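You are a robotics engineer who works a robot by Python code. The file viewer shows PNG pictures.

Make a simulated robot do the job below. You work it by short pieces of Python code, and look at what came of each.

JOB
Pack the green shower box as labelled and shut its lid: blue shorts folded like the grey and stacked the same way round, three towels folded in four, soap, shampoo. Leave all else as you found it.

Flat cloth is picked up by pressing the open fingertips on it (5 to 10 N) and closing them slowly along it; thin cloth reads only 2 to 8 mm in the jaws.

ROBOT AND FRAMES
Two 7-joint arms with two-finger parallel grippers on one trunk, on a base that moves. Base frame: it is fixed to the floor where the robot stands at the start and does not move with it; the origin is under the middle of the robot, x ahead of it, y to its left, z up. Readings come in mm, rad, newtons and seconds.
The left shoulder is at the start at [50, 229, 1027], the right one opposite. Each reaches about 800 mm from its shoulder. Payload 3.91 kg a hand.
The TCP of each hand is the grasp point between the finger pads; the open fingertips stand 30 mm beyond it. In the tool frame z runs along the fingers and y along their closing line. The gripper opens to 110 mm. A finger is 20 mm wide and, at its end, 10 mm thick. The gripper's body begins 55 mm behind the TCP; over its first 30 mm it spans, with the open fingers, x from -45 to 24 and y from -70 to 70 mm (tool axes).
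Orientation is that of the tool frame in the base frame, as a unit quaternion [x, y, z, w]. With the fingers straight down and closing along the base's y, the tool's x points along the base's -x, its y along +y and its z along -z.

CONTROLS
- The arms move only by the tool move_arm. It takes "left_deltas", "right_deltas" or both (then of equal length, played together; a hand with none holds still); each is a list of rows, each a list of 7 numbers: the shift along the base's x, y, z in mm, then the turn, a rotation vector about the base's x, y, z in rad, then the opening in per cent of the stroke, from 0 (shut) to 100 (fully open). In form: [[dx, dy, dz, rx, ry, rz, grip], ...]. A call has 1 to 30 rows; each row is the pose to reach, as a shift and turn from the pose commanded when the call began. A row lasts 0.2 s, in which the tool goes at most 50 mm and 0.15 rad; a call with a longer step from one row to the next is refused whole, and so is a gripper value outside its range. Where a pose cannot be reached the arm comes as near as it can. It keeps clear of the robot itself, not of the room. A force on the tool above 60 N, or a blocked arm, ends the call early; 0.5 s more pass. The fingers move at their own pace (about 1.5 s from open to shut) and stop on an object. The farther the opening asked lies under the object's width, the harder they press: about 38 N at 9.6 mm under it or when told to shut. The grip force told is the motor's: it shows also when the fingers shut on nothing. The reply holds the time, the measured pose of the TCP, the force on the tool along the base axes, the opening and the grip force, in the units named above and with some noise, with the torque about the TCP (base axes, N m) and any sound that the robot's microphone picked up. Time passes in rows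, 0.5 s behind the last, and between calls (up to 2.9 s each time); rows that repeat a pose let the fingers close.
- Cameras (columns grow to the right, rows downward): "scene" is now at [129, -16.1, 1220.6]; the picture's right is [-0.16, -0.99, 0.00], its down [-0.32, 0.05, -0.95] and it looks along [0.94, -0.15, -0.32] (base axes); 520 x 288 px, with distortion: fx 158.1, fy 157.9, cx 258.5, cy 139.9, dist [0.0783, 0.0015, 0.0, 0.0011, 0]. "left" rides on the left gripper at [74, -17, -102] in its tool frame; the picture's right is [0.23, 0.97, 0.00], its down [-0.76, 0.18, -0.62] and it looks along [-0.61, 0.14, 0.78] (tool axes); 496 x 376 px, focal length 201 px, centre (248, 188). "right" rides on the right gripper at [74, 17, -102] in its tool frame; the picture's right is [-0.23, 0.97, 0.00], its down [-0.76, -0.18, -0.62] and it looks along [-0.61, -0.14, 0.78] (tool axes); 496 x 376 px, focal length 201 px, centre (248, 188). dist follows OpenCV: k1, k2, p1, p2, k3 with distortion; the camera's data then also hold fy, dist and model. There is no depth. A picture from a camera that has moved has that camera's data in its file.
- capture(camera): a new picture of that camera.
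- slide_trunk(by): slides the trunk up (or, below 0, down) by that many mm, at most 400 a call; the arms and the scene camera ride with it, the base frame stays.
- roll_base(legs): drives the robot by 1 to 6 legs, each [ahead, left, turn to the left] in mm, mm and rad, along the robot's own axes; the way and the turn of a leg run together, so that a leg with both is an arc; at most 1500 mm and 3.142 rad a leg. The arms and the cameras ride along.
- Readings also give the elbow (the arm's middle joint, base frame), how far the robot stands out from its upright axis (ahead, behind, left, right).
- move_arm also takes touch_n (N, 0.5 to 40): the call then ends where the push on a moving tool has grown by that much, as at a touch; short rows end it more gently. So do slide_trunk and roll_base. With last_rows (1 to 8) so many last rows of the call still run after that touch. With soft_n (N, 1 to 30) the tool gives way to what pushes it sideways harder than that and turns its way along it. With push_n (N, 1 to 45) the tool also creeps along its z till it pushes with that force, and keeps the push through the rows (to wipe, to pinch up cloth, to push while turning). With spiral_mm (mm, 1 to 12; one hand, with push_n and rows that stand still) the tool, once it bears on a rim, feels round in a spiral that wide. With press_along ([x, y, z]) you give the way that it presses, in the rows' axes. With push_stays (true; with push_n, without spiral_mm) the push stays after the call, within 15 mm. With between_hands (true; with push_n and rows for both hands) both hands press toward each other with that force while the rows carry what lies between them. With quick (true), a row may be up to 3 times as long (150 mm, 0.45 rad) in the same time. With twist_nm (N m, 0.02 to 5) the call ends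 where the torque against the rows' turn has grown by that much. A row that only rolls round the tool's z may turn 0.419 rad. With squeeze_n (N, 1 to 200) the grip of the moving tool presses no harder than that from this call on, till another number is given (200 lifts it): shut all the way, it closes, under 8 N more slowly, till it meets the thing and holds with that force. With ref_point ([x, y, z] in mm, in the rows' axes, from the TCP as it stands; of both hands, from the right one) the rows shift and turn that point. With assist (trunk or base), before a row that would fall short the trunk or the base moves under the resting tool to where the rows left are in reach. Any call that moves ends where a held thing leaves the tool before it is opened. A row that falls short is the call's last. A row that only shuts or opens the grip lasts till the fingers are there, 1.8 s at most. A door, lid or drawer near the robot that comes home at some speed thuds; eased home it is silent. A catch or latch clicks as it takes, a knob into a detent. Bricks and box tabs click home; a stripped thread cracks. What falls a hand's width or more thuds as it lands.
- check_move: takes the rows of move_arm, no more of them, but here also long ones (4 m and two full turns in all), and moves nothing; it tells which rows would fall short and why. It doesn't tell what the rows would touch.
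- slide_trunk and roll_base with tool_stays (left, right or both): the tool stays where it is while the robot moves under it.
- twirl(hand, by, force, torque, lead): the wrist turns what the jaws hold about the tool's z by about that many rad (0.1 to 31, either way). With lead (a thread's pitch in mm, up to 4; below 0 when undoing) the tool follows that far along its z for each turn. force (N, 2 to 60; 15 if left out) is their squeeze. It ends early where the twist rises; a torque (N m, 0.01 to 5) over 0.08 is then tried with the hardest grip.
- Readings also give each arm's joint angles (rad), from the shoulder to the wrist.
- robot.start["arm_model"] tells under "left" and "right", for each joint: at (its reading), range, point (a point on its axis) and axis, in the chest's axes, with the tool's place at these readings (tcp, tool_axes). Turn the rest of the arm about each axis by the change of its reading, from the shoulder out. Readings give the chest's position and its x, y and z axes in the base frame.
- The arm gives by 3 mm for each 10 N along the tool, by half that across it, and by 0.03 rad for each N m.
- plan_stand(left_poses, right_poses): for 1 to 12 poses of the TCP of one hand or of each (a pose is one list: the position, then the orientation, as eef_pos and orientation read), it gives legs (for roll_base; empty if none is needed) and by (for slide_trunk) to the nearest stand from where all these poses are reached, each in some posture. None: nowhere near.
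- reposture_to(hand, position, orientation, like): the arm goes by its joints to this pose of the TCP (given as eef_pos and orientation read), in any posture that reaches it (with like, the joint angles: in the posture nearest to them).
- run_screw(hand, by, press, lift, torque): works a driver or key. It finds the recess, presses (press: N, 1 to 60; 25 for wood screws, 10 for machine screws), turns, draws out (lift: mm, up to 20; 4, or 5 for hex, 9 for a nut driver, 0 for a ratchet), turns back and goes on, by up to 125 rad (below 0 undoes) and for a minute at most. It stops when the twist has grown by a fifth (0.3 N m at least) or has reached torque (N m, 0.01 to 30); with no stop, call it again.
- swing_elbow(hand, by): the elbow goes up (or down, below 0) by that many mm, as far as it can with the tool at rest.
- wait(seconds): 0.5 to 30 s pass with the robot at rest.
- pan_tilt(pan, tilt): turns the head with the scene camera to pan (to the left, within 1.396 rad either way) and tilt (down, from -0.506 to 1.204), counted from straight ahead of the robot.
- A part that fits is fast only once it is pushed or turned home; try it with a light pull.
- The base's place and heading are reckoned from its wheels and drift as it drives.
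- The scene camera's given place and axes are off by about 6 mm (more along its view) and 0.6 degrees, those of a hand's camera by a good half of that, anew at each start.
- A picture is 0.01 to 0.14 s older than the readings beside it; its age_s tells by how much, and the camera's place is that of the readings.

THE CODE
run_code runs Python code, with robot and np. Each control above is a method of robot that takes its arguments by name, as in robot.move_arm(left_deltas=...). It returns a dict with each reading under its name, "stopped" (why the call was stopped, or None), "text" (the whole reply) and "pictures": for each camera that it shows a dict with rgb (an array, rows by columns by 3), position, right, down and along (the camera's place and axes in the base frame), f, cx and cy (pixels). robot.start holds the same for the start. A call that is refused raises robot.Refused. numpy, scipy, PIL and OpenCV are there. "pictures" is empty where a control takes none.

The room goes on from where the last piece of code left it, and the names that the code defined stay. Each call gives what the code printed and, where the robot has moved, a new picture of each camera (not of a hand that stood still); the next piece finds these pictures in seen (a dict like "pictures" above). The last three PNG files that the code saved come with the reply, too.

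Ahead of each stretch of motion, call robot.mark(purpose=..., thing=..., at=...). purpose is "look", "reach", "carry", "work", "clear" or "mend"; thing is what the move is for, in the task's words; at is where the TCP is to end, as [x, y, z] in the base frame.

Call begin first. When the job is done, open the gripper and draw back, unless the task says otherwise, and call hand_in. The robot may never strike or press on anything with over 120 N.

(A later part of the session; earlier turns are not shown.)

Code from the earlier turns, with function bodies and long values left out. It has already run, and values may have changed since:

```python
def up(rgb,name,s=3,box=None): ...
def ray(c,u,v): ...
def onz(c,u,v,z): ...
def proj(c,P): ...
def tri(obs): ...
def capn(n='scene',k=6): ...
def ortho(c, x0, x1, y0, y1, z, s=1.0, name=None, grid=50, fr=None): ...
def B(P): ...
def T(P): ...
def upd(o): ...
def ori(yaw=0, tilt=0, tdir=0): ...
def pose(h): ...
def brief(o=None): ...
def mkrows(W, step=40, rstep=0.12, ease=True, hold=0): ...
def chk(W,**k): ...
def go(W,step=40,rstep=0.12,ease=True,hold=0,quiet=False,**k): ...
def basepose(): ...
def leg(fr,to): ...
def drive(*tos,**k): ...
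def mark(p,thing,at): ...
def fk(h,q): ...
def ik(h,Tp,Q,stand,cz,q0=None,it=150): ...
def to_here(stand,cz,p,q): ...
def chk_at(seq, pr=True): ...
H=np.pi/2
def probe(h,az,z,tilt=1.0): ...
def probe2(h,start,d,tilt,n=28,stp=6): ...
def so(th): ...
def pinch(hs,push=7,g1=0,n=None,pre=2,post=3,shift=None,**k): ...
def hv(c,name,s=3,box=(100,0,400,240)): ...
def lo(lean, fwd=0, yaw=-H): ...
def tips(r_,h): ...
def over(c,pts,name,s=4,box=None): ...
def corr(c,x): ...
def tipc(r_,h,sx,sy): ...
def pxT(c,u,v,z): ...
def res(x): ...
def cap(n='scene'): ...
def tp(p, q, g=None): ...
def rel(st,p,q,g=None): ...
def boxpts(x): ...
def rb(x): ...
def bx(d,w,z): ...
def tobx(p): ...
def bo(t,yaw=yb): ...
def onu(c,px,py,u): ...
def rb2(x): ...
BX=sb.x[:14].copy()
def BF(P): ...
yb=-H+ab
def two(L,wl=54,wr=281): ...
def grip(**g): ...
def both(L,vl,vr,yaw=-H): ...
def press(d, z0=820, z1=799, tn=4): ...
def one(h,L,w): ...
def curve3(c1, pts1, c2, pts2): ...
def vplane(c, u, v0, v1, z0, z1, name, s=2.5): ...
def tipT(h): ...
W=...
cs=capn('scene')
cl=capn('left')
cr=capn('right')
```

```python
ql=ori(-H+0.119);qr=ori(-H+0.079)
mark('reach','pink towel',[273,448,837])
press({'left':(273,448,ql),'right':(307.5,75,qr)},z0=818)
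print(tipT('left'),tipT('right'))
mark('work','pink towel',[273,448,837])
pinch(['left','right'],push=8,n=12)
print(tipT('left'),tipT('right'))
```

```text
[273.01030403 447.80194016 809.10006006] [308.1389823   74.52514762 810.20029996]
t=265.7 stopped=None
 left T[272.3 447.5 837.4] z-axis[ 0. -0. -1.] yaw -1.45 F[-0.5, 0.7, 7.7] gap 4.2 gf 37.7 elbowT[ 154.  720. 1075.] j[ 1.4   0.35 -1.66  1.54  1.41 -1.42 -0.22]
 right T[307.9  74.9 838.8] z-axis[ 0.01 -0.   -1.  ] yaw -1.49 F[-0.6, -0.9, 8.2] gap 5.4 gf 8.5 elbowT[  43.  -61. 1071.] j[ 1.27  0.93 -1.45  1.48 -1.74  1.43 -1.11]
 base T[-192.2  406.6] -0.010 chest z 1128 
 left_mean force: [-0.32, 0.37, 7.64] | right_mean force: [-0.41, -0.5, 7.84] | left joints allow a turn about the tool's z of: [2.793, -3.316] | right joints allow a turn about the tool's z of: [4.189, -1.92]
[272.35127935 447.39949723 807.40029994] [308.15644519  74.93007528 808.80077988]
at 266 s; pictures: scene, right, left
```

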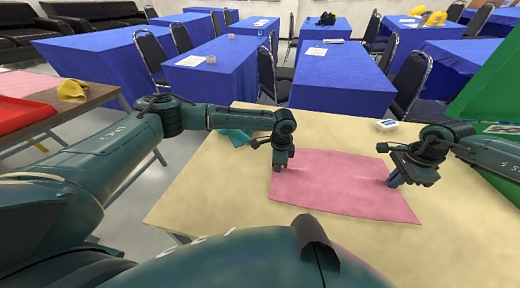

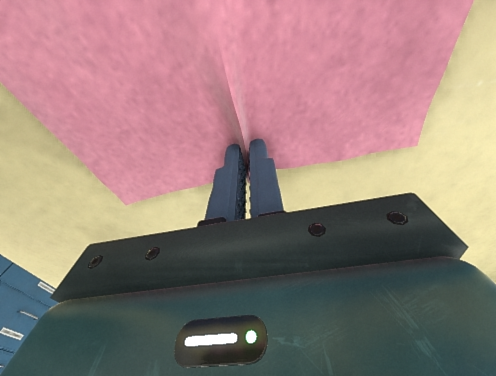

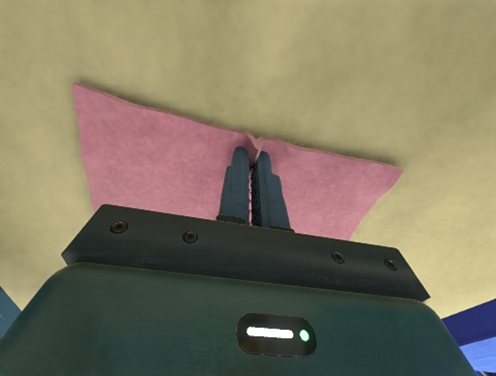

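```python
cl=cap('left');cr=cap('right')
print('L',T(onz(cl,74,82,806)),T(onz(cl,403,168,806)),'R',T(onz(cr,127,204,806)),T(onz(cr,417,145,806)))
W={'left':[tp((274,448,850),ori(-H+0.1)),tp((300,449,965),ori(-H,0.1,0))],
   'right':[tp((307,74,850),ori(-H+0.07)),tp((300,72,965),ori(-H,0.1,0))]}
chk(W)
mark('work','pink towel',[297,449,995])
go(W,step=25)
cs=capn('scene');vplane(cs,300,0,520,780,1020,'v.png',2)
hv(capn('left'),'l.png');hv(capn('right'),'r.png',3,(60,0,360,240))
```

```text
L [157.1122414  460.87473107 806.        ] [386.88671407 481.03129914 806.        ] R [193.68669247  38.73655624 806.        ] [431.03694493  61.29972931 806.        ]
5 rows: every row is in reach
t=267.8 stopped=None
 left T[297.8 449.1 990.3] z-axis[ 0.1   0.01 -1.  ] yaw -1.57 F[-0.1, -0.3, -0.4] gap 4.2 gf 38.2 elbowT[ 158.  721. 1152.] j[ 1.65  0.36 -1.51  1.56  1.55 -1.63 -0.36]
 right T[296.4  71.8 991. ] z-axis[ 0.09 -0.   -1.  ] yaw -1.57 F[0.1, -0.5, -0.8] gap 5.1 gf 7.8 elbowT[  26.  -80. 1120.] j[ 1.5   1.03 -1.31  1.66 -1.64  1.7  -0.97]
 base T[-192.2  406.6] -0.010 chest z 1128 
 left joints allow a turn about the tool's z of: [2.618, -3.316] | right joints allow a turn about the tool's z of: [3.84, -1.92]
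at 268 s; pictures: scene, right, left, v.png, l.png, r.png
```

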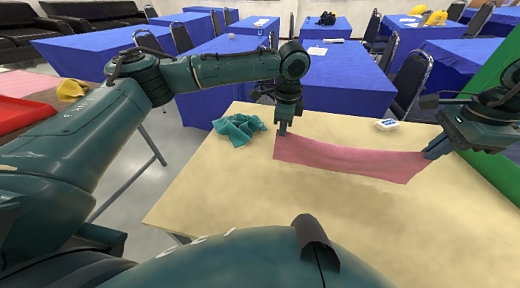

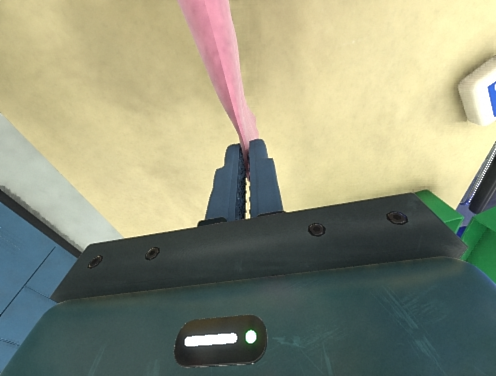

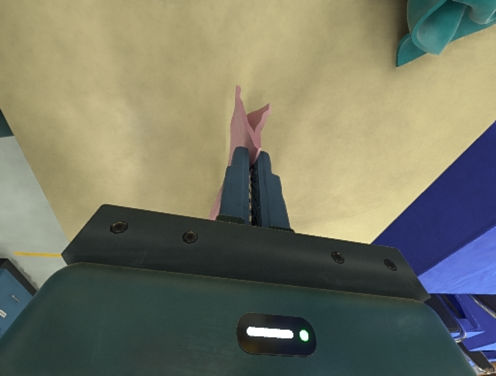

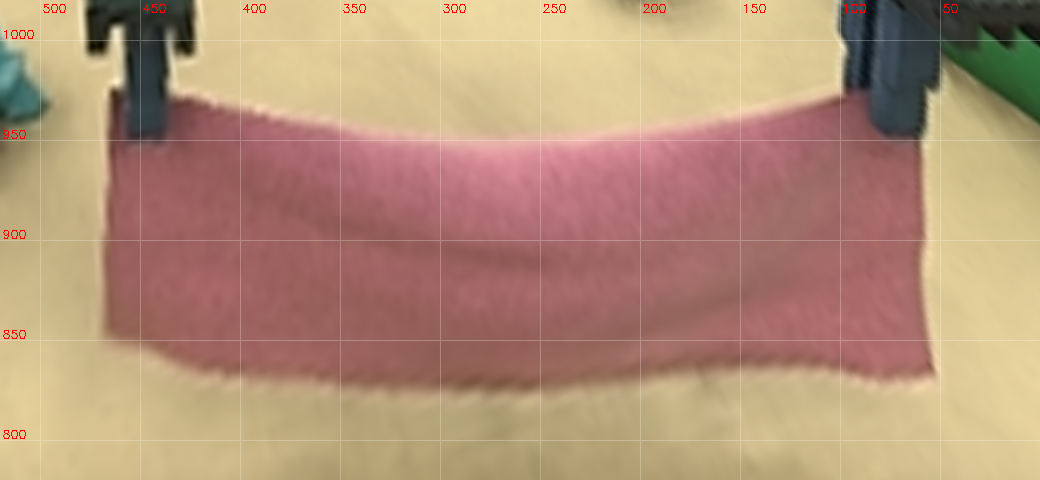

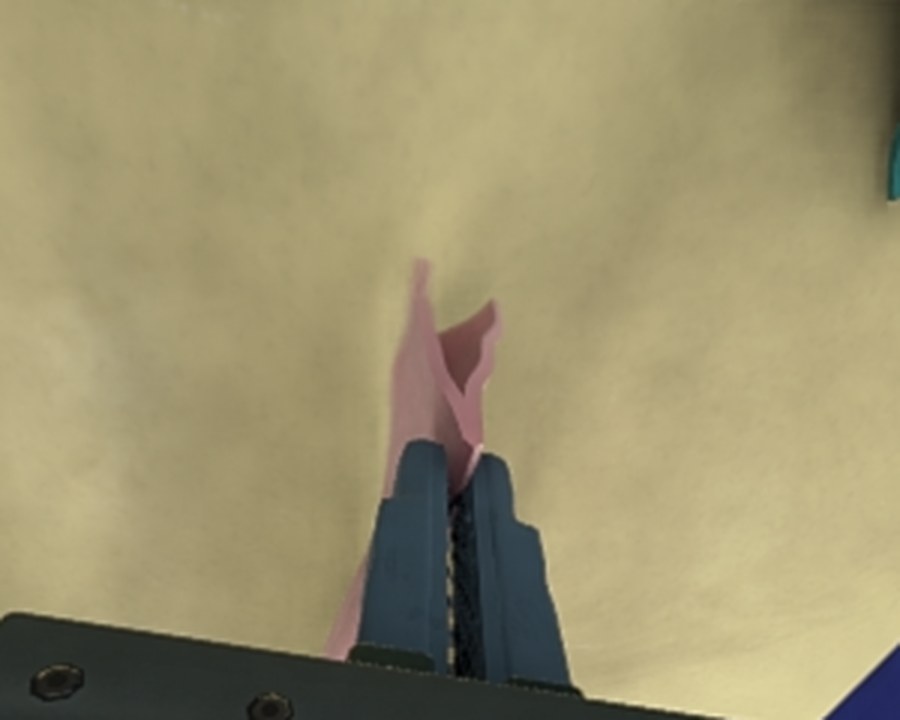

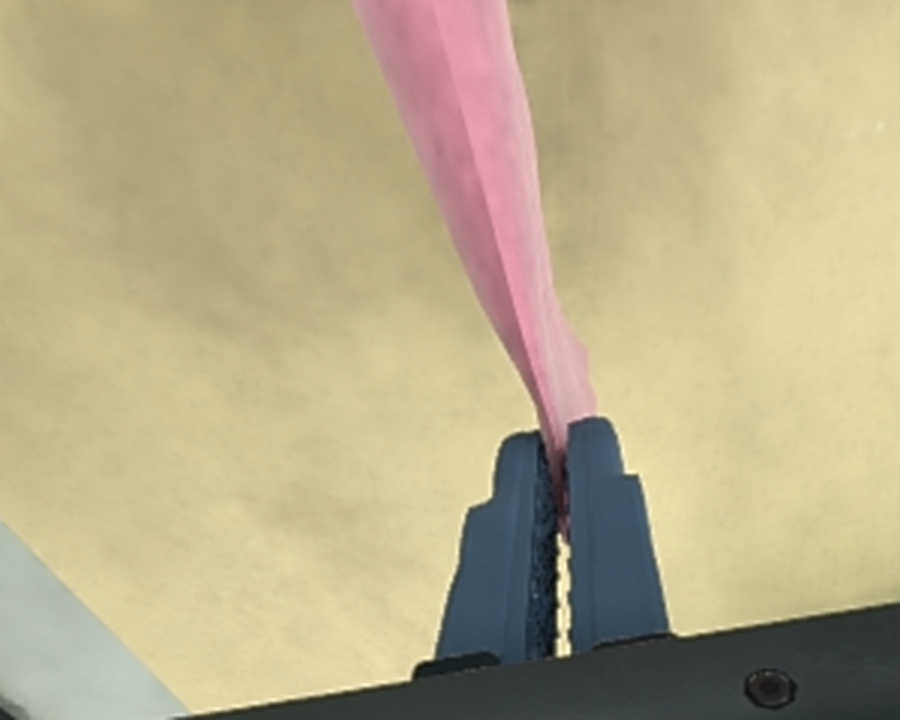

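```python
L=[(335,950,0.3),(335,922,0.35),(305,910,0.4),(250,858,0.45),(215,827,0.5),(198,818,0.5)]
W=both(L,450,70)
chk(W)
mark('work','pink towel',[184,450,844])
go(W,step=20)
cs=capn('scene');ortho(cs,100,450,0,540,810,1.8,'so.png',50,B)
hv(capn('left'),'l.png',3,(150,50,450,290));hv(capn('right'),'r.png',3,(150,0,450,240))
```

```text
8 rows: every row is in reach
t=273.4 stopped=None
 left T[183.5 450.4 844.4] z-axis[ 0.48 -0.   -0.88] yaw -1.58 F[0.4, -0.1, 0.0] gap 4.2 gf 38.1 elbowT[ 148.  740. 1072.] j[ 1.4   0.42 -1.84  2.18  0.76 -1.52  0.3 ]
 right T[183.7  69.5 844.2] z-axis[ 0.48 -0.   -0.88] yaw -1.58 F[0.2, -0.5, -0.1] gap 5.1 gf 8.0 elbowT[-112. -130. 1105.] j[ 1.03  1.49 -1.47  2.3  -2.36  0.97 -0.52]
 base T[-192.2  406.6] -0.010 chest z 1127 
 left joints allow a turn about the tool's z of: [4.014, -3.84] | right joints allow a turn about the tool's z of: [3.491, -2.443]
at 273 s; pictures: scene, right, left, so.png, l.png, r.png
```

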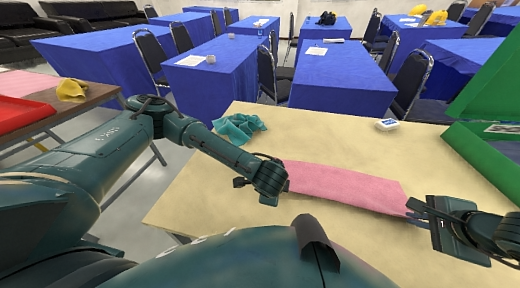

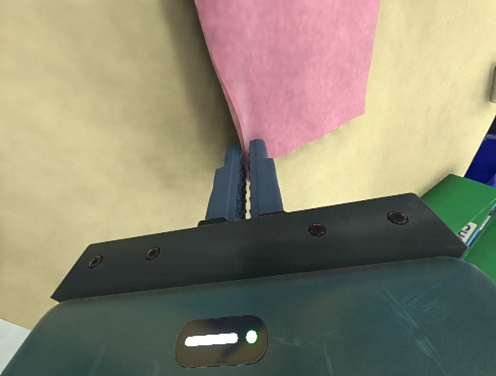

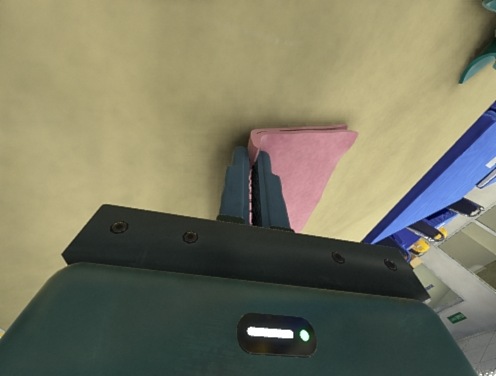

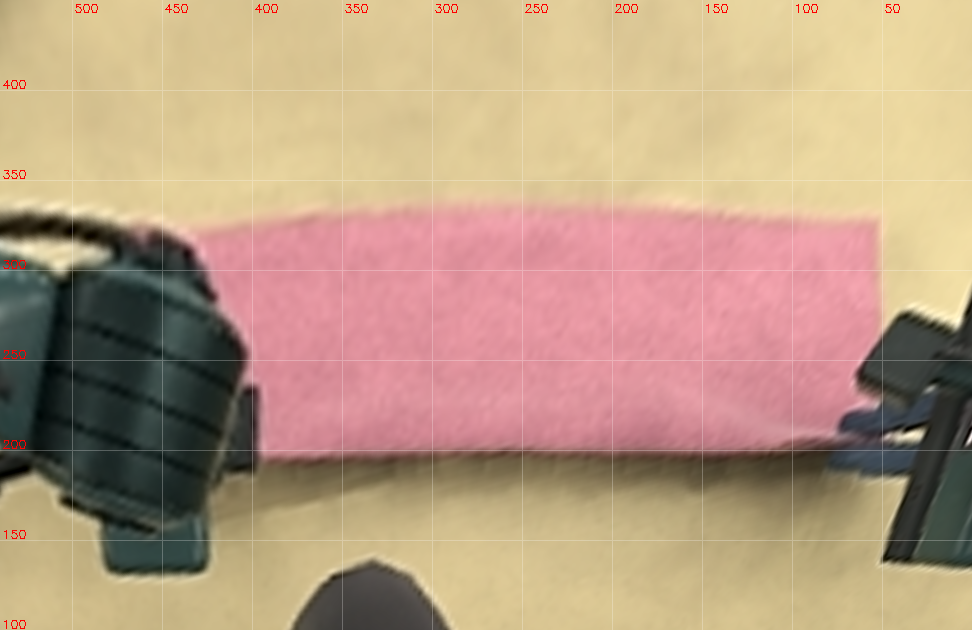

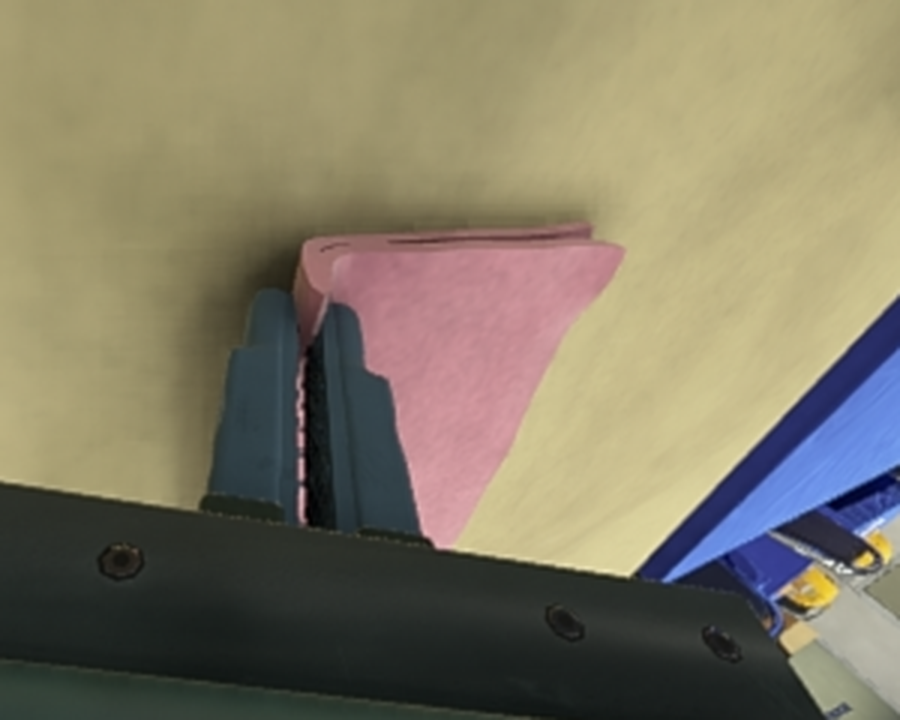

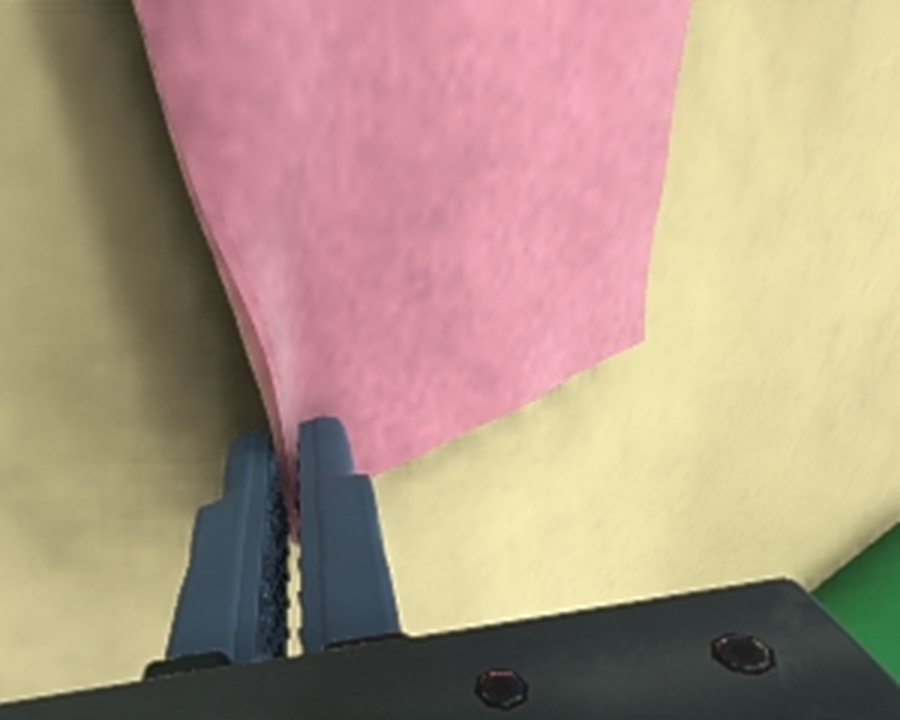

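```python
mark('clear','pink towel',[180,540,990])
grip(left=22,right=22)
W={'left':[tp((178,452,855),ori(-H,0.45,0),25),tp((185,520,930),ori(-H,0.3,0),35),tp((190,580,980),ori(-H,0.25,0),45)],
   'right':[tp((178,70,855),ori(-H,0.45,0),25),tp((225,170,905),ori(-0.8,0.2,0),45),tp((262,258,905),ori(0),58)]}
chk(W)
mark('reach','pink towel',[262,258,935])
go(W,step=35)
cs=capn('scene');cr=capn('right')
ortho(cs,100,450,0,540,811,1.8,'so.png',50,B)
ortho(cr,100,450,0,540,811,1.8,'ro.png',50,B)
```

```text
16 rows: every row is in reach
t=277.7 stopped=None
 left T[ 181.9  580.1 1008.8] z-axis[ 0.25 -0.   -0.97] yaw -1.57 F[-0.1, 0.2, 0.0] gap 48.6 gf 0.1 elbowT[  61.  870. 1159.] j[ 1.71  0.93 -1.48  2.3   1.52 -1.62 -0.2 ]
 right T[262.3 258.6 934.8] z-axis[-0. -0. -1.] yaw 0.00 F[-0.1, -0.5, -0.3] gap 64.6 gf 0.1 elbowT[ 108.    2. 1100.] j[ 1.44  0.65 -1.42  1.77 -1.65  1.66 -2.05]
 base T[-192.2  406.6] -0.010 chest z 1129 
 left joints allow a turn about the tool's z of: [2.793, -3.142] | right joints allow a turn about the tool's z of: [5.061, -0.873]
at 278 s; pictures: scene, right, left, so.png, ro.png
```

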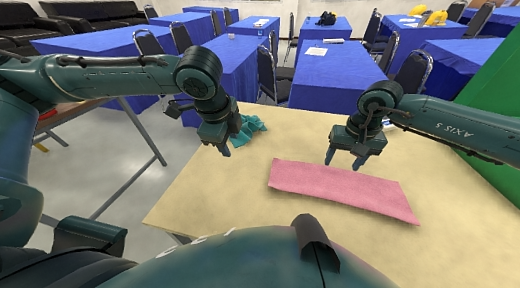

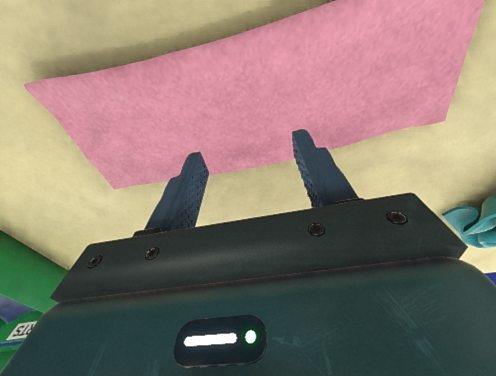

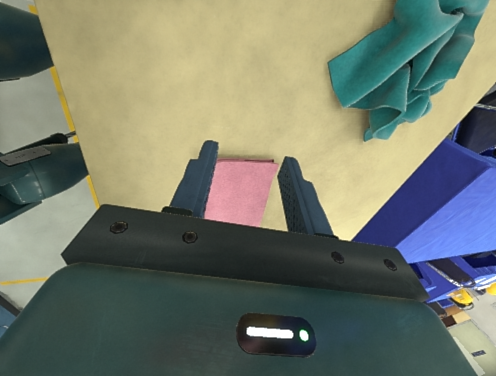

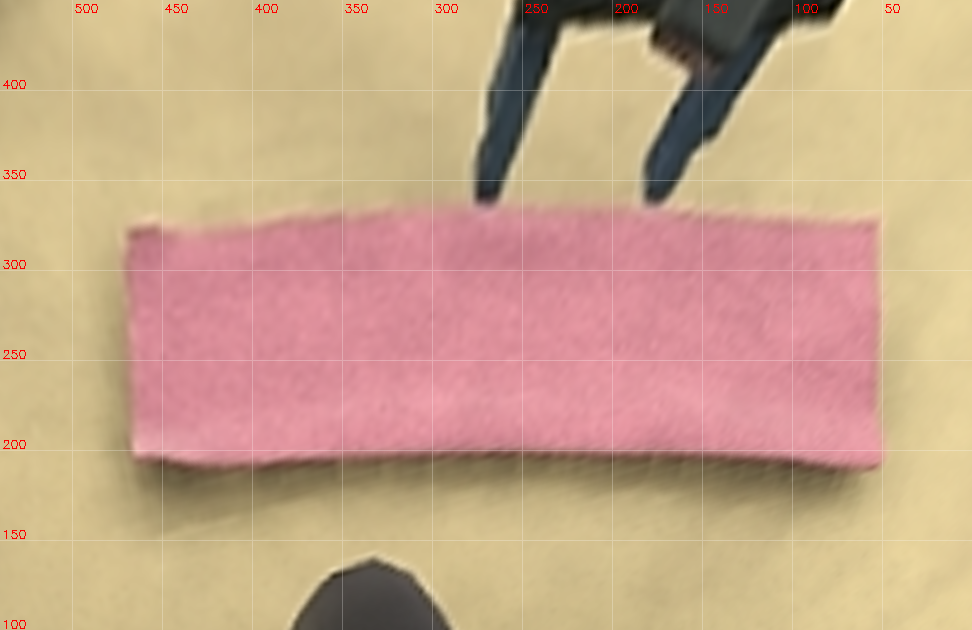

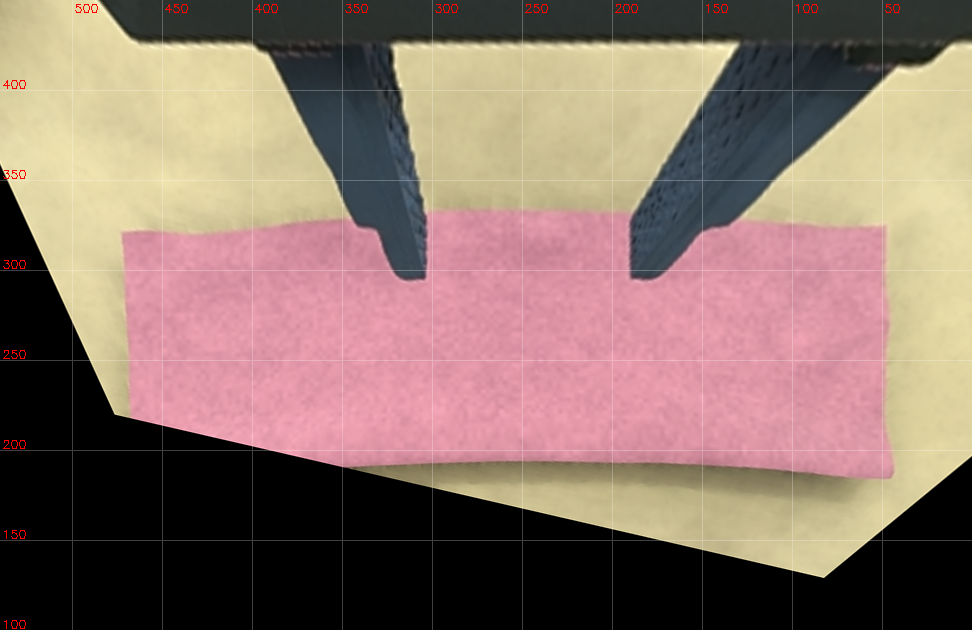

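```python
press({'right':(261,259,ori(-0.005))},z0=826)
print(tipT('right'))
mark('work','pink towel',[261,259,840])
pinch(['right'],push=8,n=13)
print(tipT('right'))
cr=capn('right');ortho(cr,100,450,0,540,811,1.8,'ro.png',50,B)
cs=capn('scene');ortho(cs,100,450,0,540,811,1.8,'so.png',50,B)
```

```text
[260.99562042 259.3833519  812.70054022]
t=285.4 stopped=None
 left T[ 181.6  580.1 1008.9] z-axis[ 0.26 -0.   -0.97] yaw -1.57 F[0.3, 0.1, -0.2] gap 48.6 gf 0.0 elbowT[  61.  870. 1159.] j[ 1.71  0.93 -1.48  2.3   1.52 -1.62 -0.2 ]
 right T[261.  259.4 841.1] z-axis[ 0.01  0.01 -1.  ] yaw -0.00 F[0.8, -0.6, 8.3] gap 9.9 gf 36.1 elbowT[ 101.    5. 1057.] j[ 1.28  0.65 -1.51  1.73 -1.82  1.49 -2.06]
 base T[-192.2  406.6] -0.010 chest z 1129 
 left_mean force: [0.05, 0.2, -0.08] | right_mean force: [-0.03, -0.28, 7.49] | right joints allow a turn about the tool's z of: [5.236, -0.873]
[261.2379819  259.60122959 811.10150084]
at 285 s; pictures: scene, right, ro.png, so.png
```

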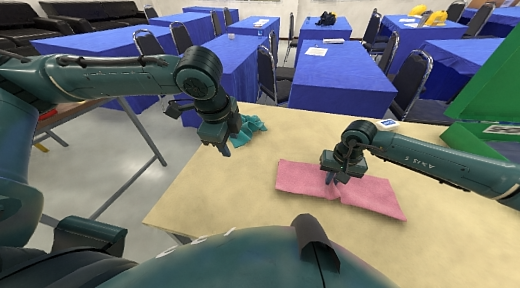

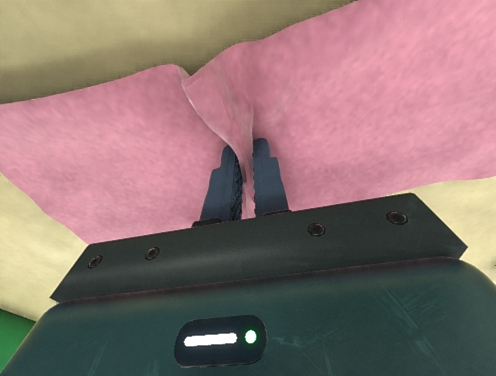

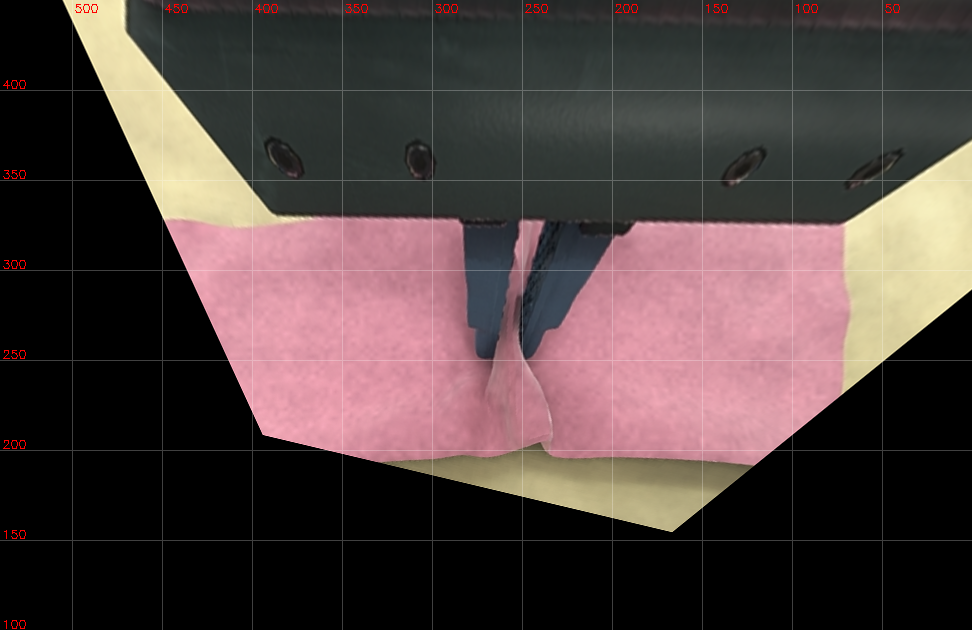

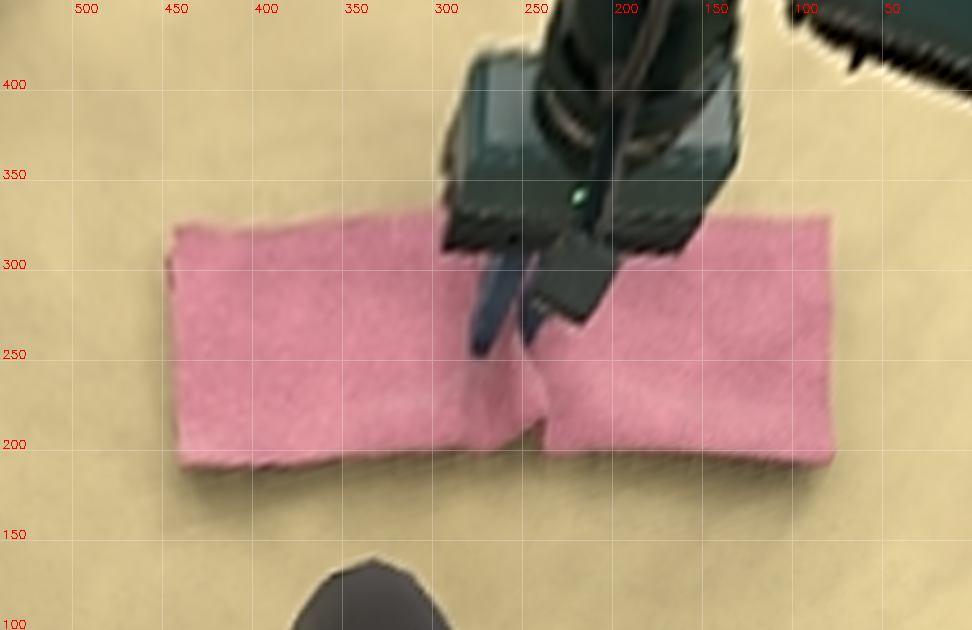

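```python
stB=(-142,-402,0.10)
PL=[(200,1105,.45),(305,1060,.8),(305,1000,.8),(300,985,.8),(270,972,.75),(220,935,.65),(160,875,.45),(125,848,.2)]
chk_at([(stB,1128,{'right':tp(bx(d,473,z),bo(t,yb))[:2]}) for d,z,t in PL])
p,q,_=tp(bx(170,473,1105),bo(.4,yb))
e=rel(stB,p,q);print(e[0])
W={'right':[tp((261,259,900),ori(0)),tp((268,255,1010),ori(0)),tp((340,190,1085),ori(-0.7,0.2,0)),e]}
chk(W)
mark('carry','pink towel',e[0])
go(W,step=30,rstep=0.1)
cs=capn('scene');up(cs['rgb'],'s.png',4,(280,40,520,220))
hv(capn('right'),'r.png',3,(100,0,400,240))
up(capn('left')['rgb'],'l.png',2)
```

```text
every row is in reach
[ 409.25958967   72.80058545 1132.63182982]
20 rows: every row is in reach
t=290.7 stopped=None
 left T[ 182.   580.  1008.7] z-axis[ 0.25 -0.   -0.97] yaw -1.57 F[0.0, 0.2, 0.2] gap 48.6 gf 0.0 elbowT[  61.  870. 1159.] j[ 1.71  0.93 -1.47  2.3   1.52 -1.62 -0.2 ]
 right T[ 408.7   72.2 1129.1] z-axis[ 0.39  0.01 -0.92] yaw -1.58 F[-0.3, 0.2, -1.0] gap 9.6 gf 35.0 elbowT[  77.  -30. 1191.] j[ 1.82  0.78 -1.4   1.21 -1.68  1.6  -1.16]
 base T[-192.2  406.6] -0.010 chest z 1130 
 right joints allow a turn about the tool's z of: [4.189, -1.745]
at 291 s; pictures: scene, right, s.png, r.png, l.png
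```

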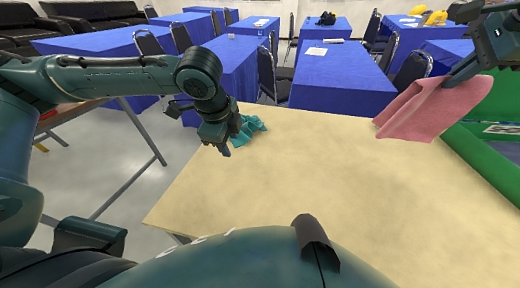

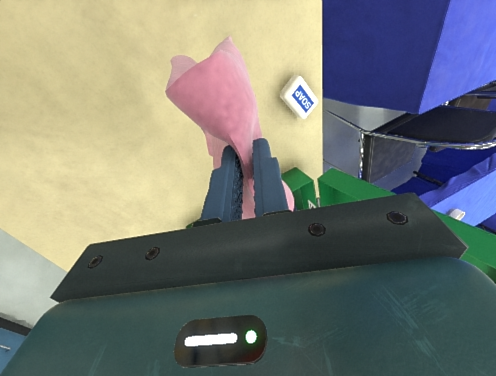

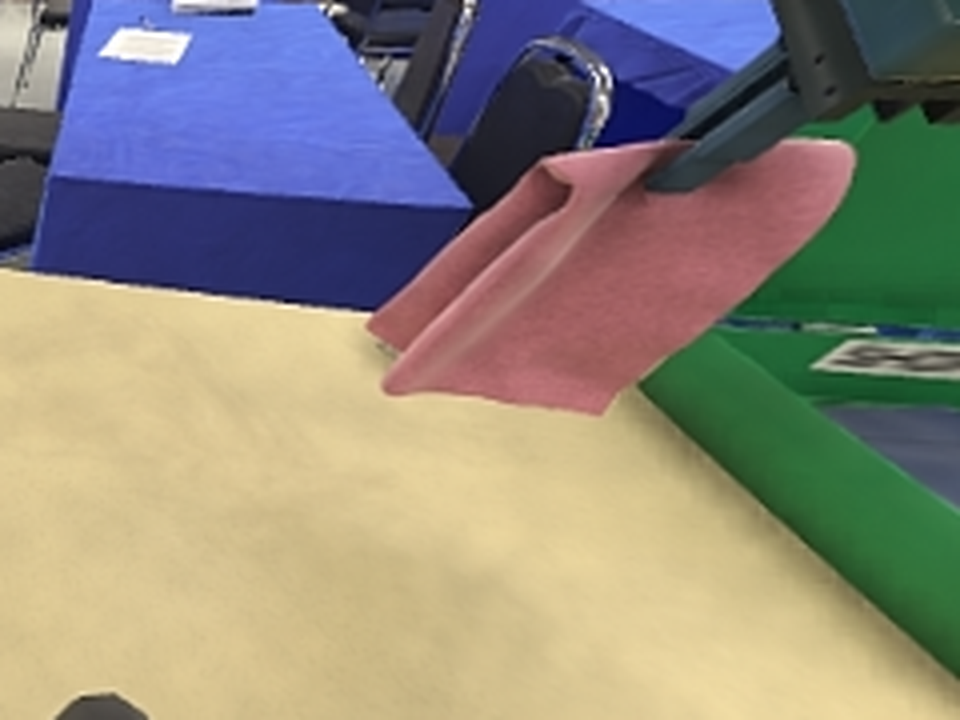

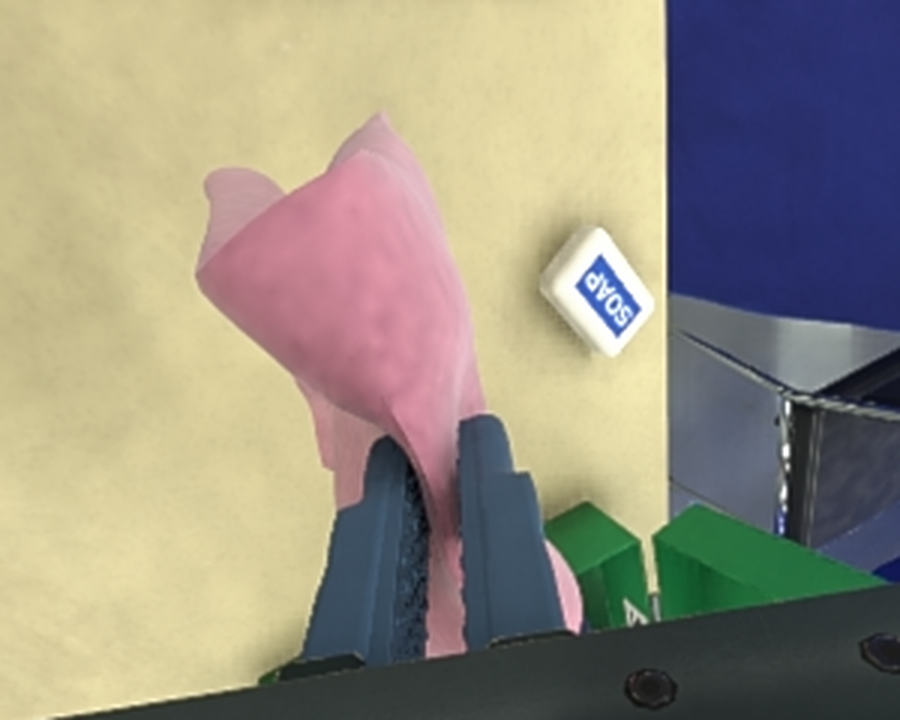

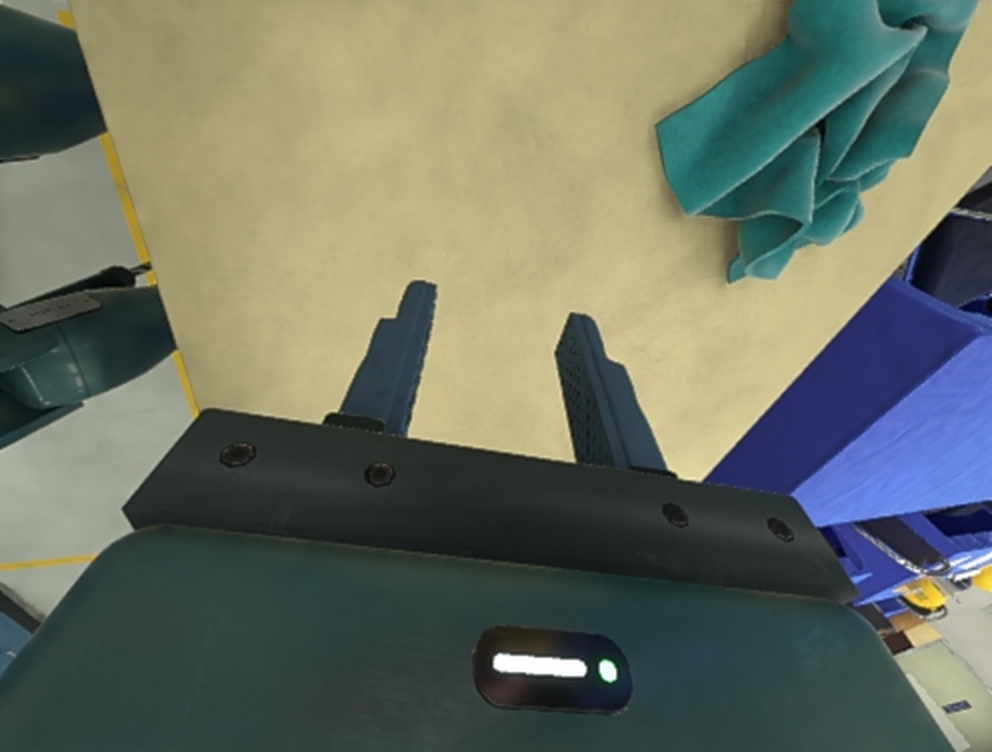

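```python
soap_r=capn('right',8);teal_l=capn('left',8)
cs=capn('scene');vplane(cs,415,-50,200,880,1150,'v.png',3)
mark('carry','pink towel',tp(bx(170,473,1105),bo(.4,yb))[0])
drive((-165,0,0.03),stB)
o=upd(robot.pan_tilt(pan=-0.25,tilt=0.75))
cs=capn('scene');up(cs['rgb'],'s.png',2.5)
cr=capn('right');up(cr['rgb'],'r.png',2)
```

```text
t=300.2 stopped=None
 left T[ 204.1 -176.6 1008.8] z-axis[ 0.25  0.02 -0.97] yaw -1.46 F[-0.2, 0.2, 0.0] gap 48.6 gf 0.0 elbowT[  52.   99. 1159.] j[ 1.71  0.93 -1.47  2.3   1.52 -1.62 -0.2 ]
 right T[ 486.1 -655.8 1129.5] z-axis[ 0.38  0.04 -0.92] yaw -1.46 F[-0.2, -0.1, -0.6] gap 9.6 gf 35.3 elbowT[ 168. -793. 1191.] j[ 1.82  0.78 -1.4   1.21 -1.68  1.6  -1.16]
 base T[-150.6 -392.3] 0.094 chest z 1130
at 302 s; pictures: scene, right, left, v.png, s.png, r.png
```

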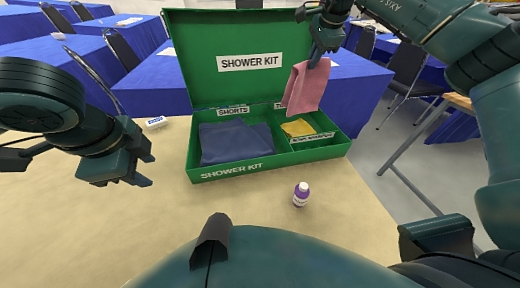

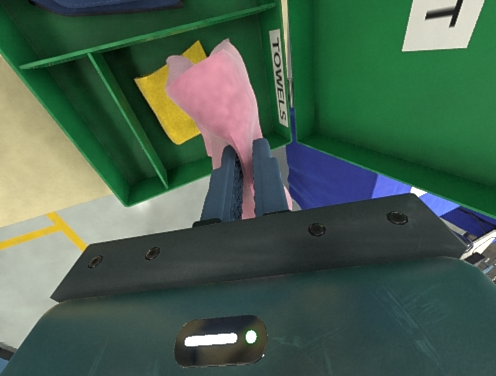

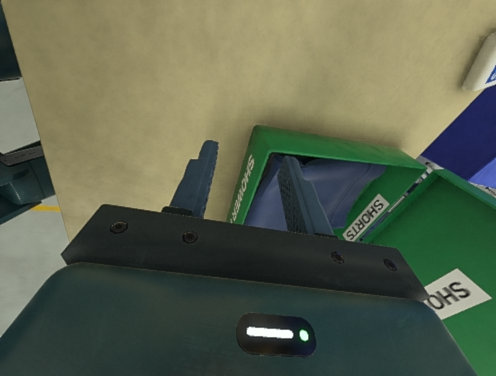

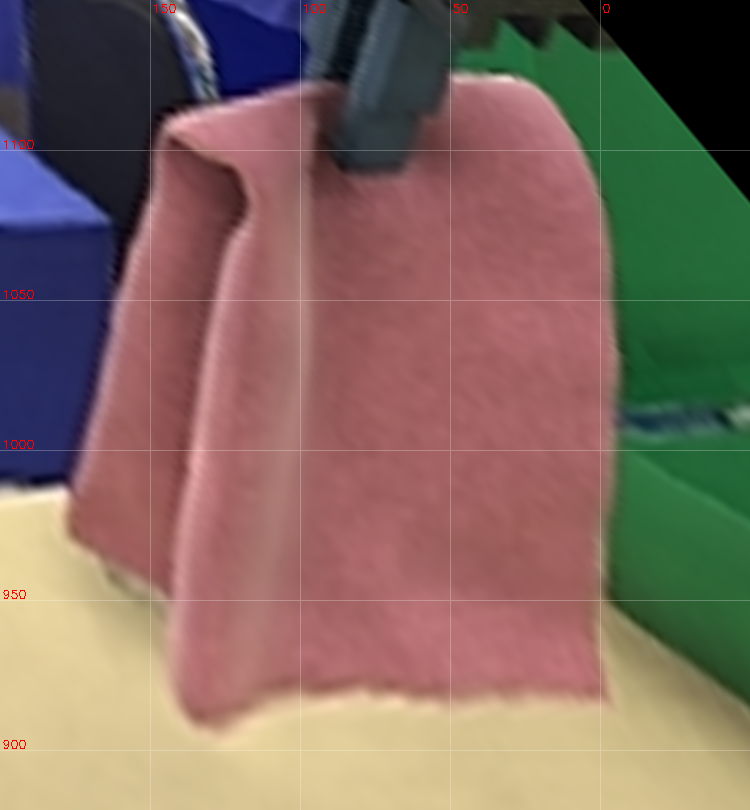

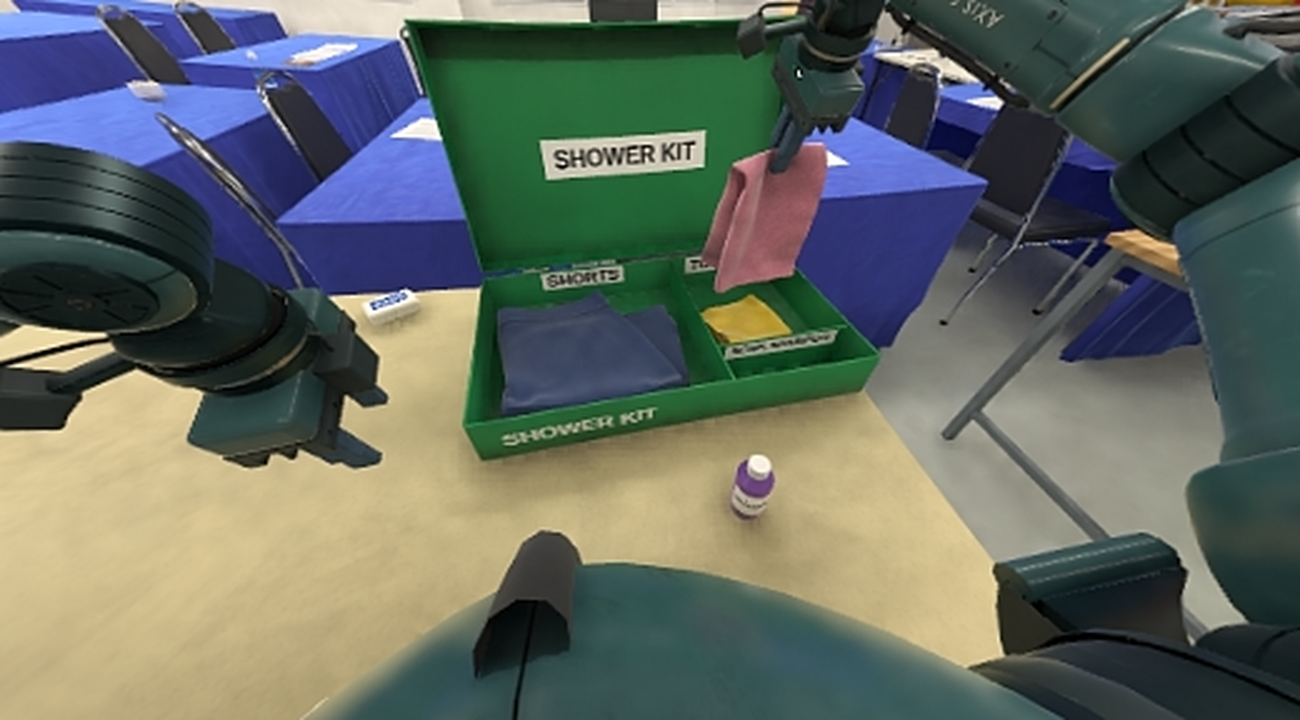

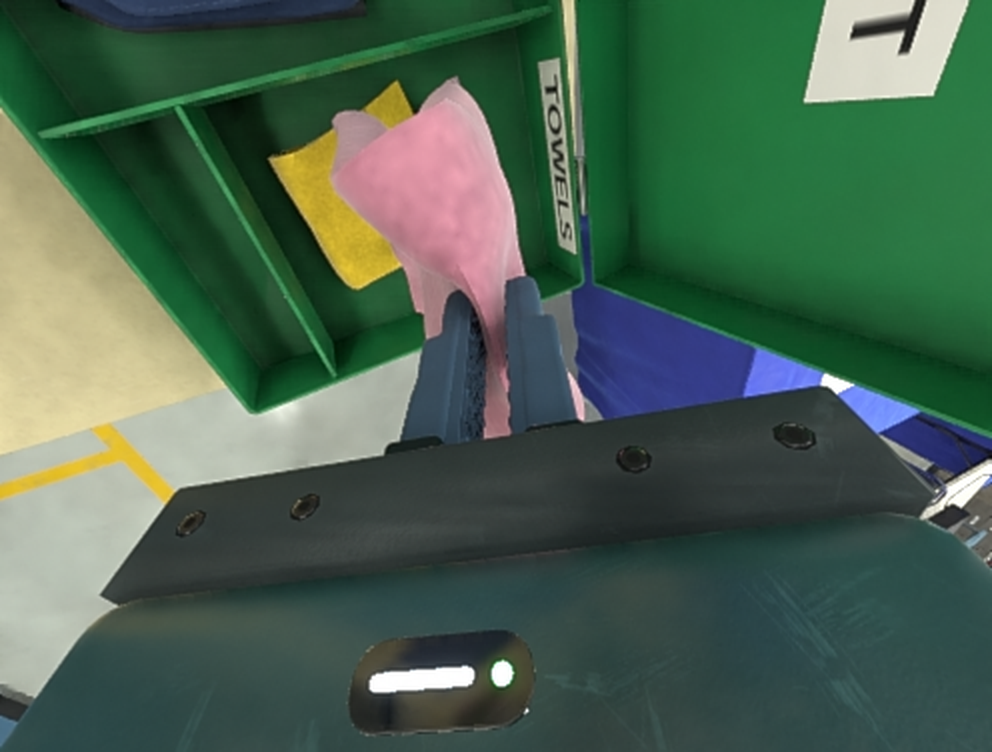

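```python
print(BX)
ortho(cr,-50,400,-640,-300,877,2,'ro.png',50,BF)
ortho(cs,-50,400,-640,50,877,1.5,'so.png',50,BF)
# corners of the hanging towel, two views
for nm,a,b in [('near-left',(721/2.5,290/2.5),(341/2,113/2)),('far-left',(702/2.5,258/2.5),(455/2,77/2))]:
    p,e=tri([(cs,*a),(cr,*b)]);print(nm,tobx(T(p)),e)
print(tobx(tipT('right')))
```

```text
[ 285.8890526  -213.5030762     0.10422563  585.24529723  343.11615014   72.99435236  364.19433412   73.92231881    0.15314263  344.2815031    42.44922895
   12.5738581     8.19829301    1.76583828]
near-left [150.84480299 399.2197161 ] [2.7, 2.7]
far-left [224.4158642  394.85177013] [1.1, 1.1]
[164.79681324 461.0003897 ]
at 302 s; pictures: ro.png, so.png
```

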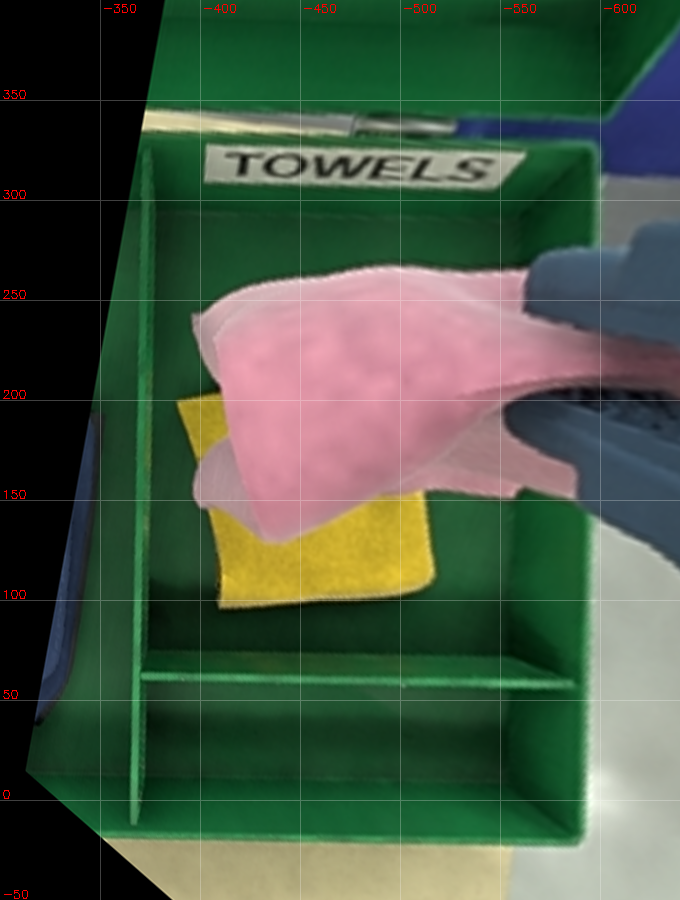

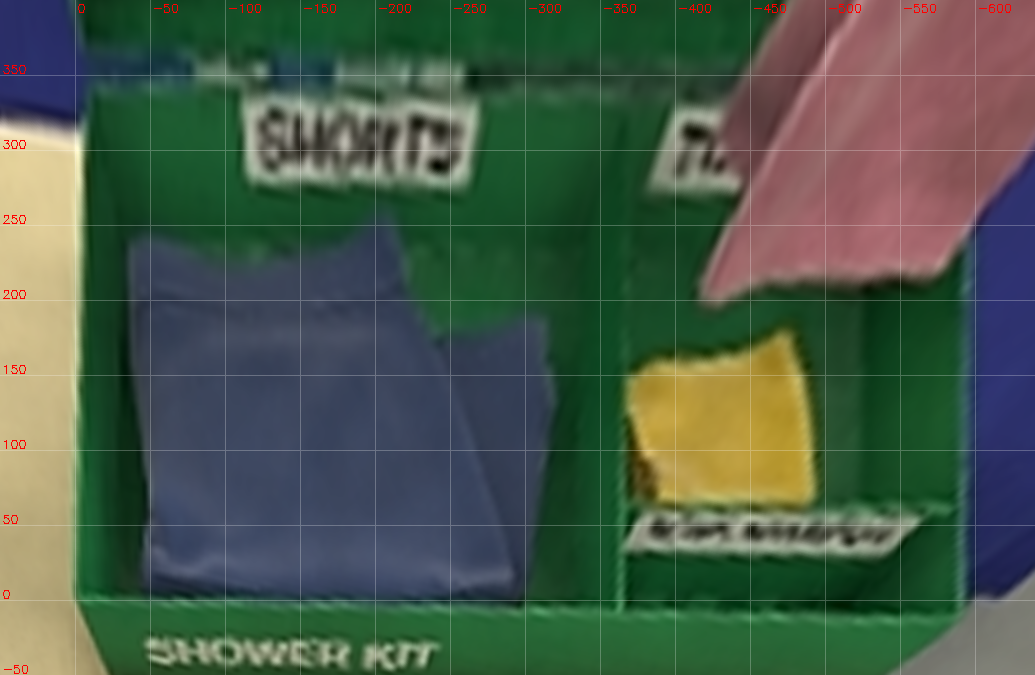

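```python
BX0=BX.copy()
o_=bx(-4,3,0);BX[0],BX[1],BX[2]=o_[0],o_[1],BX[2]-0.021
ab=BX[2];yb=-H+ab
PL=[(215,1060,.55),(245,1020,.65),(308,1012,.8),(310,990,.8),(287,976,.75),(233,938,.65),(170,880,.45),(128,852,.2)]
W=one('right',PL,476)
chk(W)
mark('carry','pink towel',W['right'][-1][0])
go(one('right',PL[:4],476),step=20)
cs=capn('scene');up(cs['rgb'],'s.png',6,(250,50,390,170))
cr=capn('right');up(cr['rgb'],'r.png',2)
```

```text
13 rows: every row is in reach
t=304.5 stopped=None
 left T[ 204.4 -177.  1008.7] z-axis[ 0.25  0.02 -0.97] yaw -1.46 F[0.0, 0.1, -0.1] gap 48.6 gf 0.1 elbowT[  52.   99. 1159.] j[ 1.71  0.93 -1.47  2.3   1.52 -1.62 -0.2 ]
 right T[ 609.  -667.1 1010.7] z-axis[ 0.71  0.06 -0.7 ] yaw -1.48 F[-0.1, -0.3, -0.9] gap 9.6 gf 34.9 elbowT[ 188. -772. 1121.] j[ 1.52  0.7  -1.42  1.   -1.94  0.9  -1.19]
 base T[-150.6 -392.5] 0.094 chest z 1130 
 right joints allow a turn about the tool's z of: [4.363, -1.745]
at 305 s; pictures: scene, right, s.png, r.png
```

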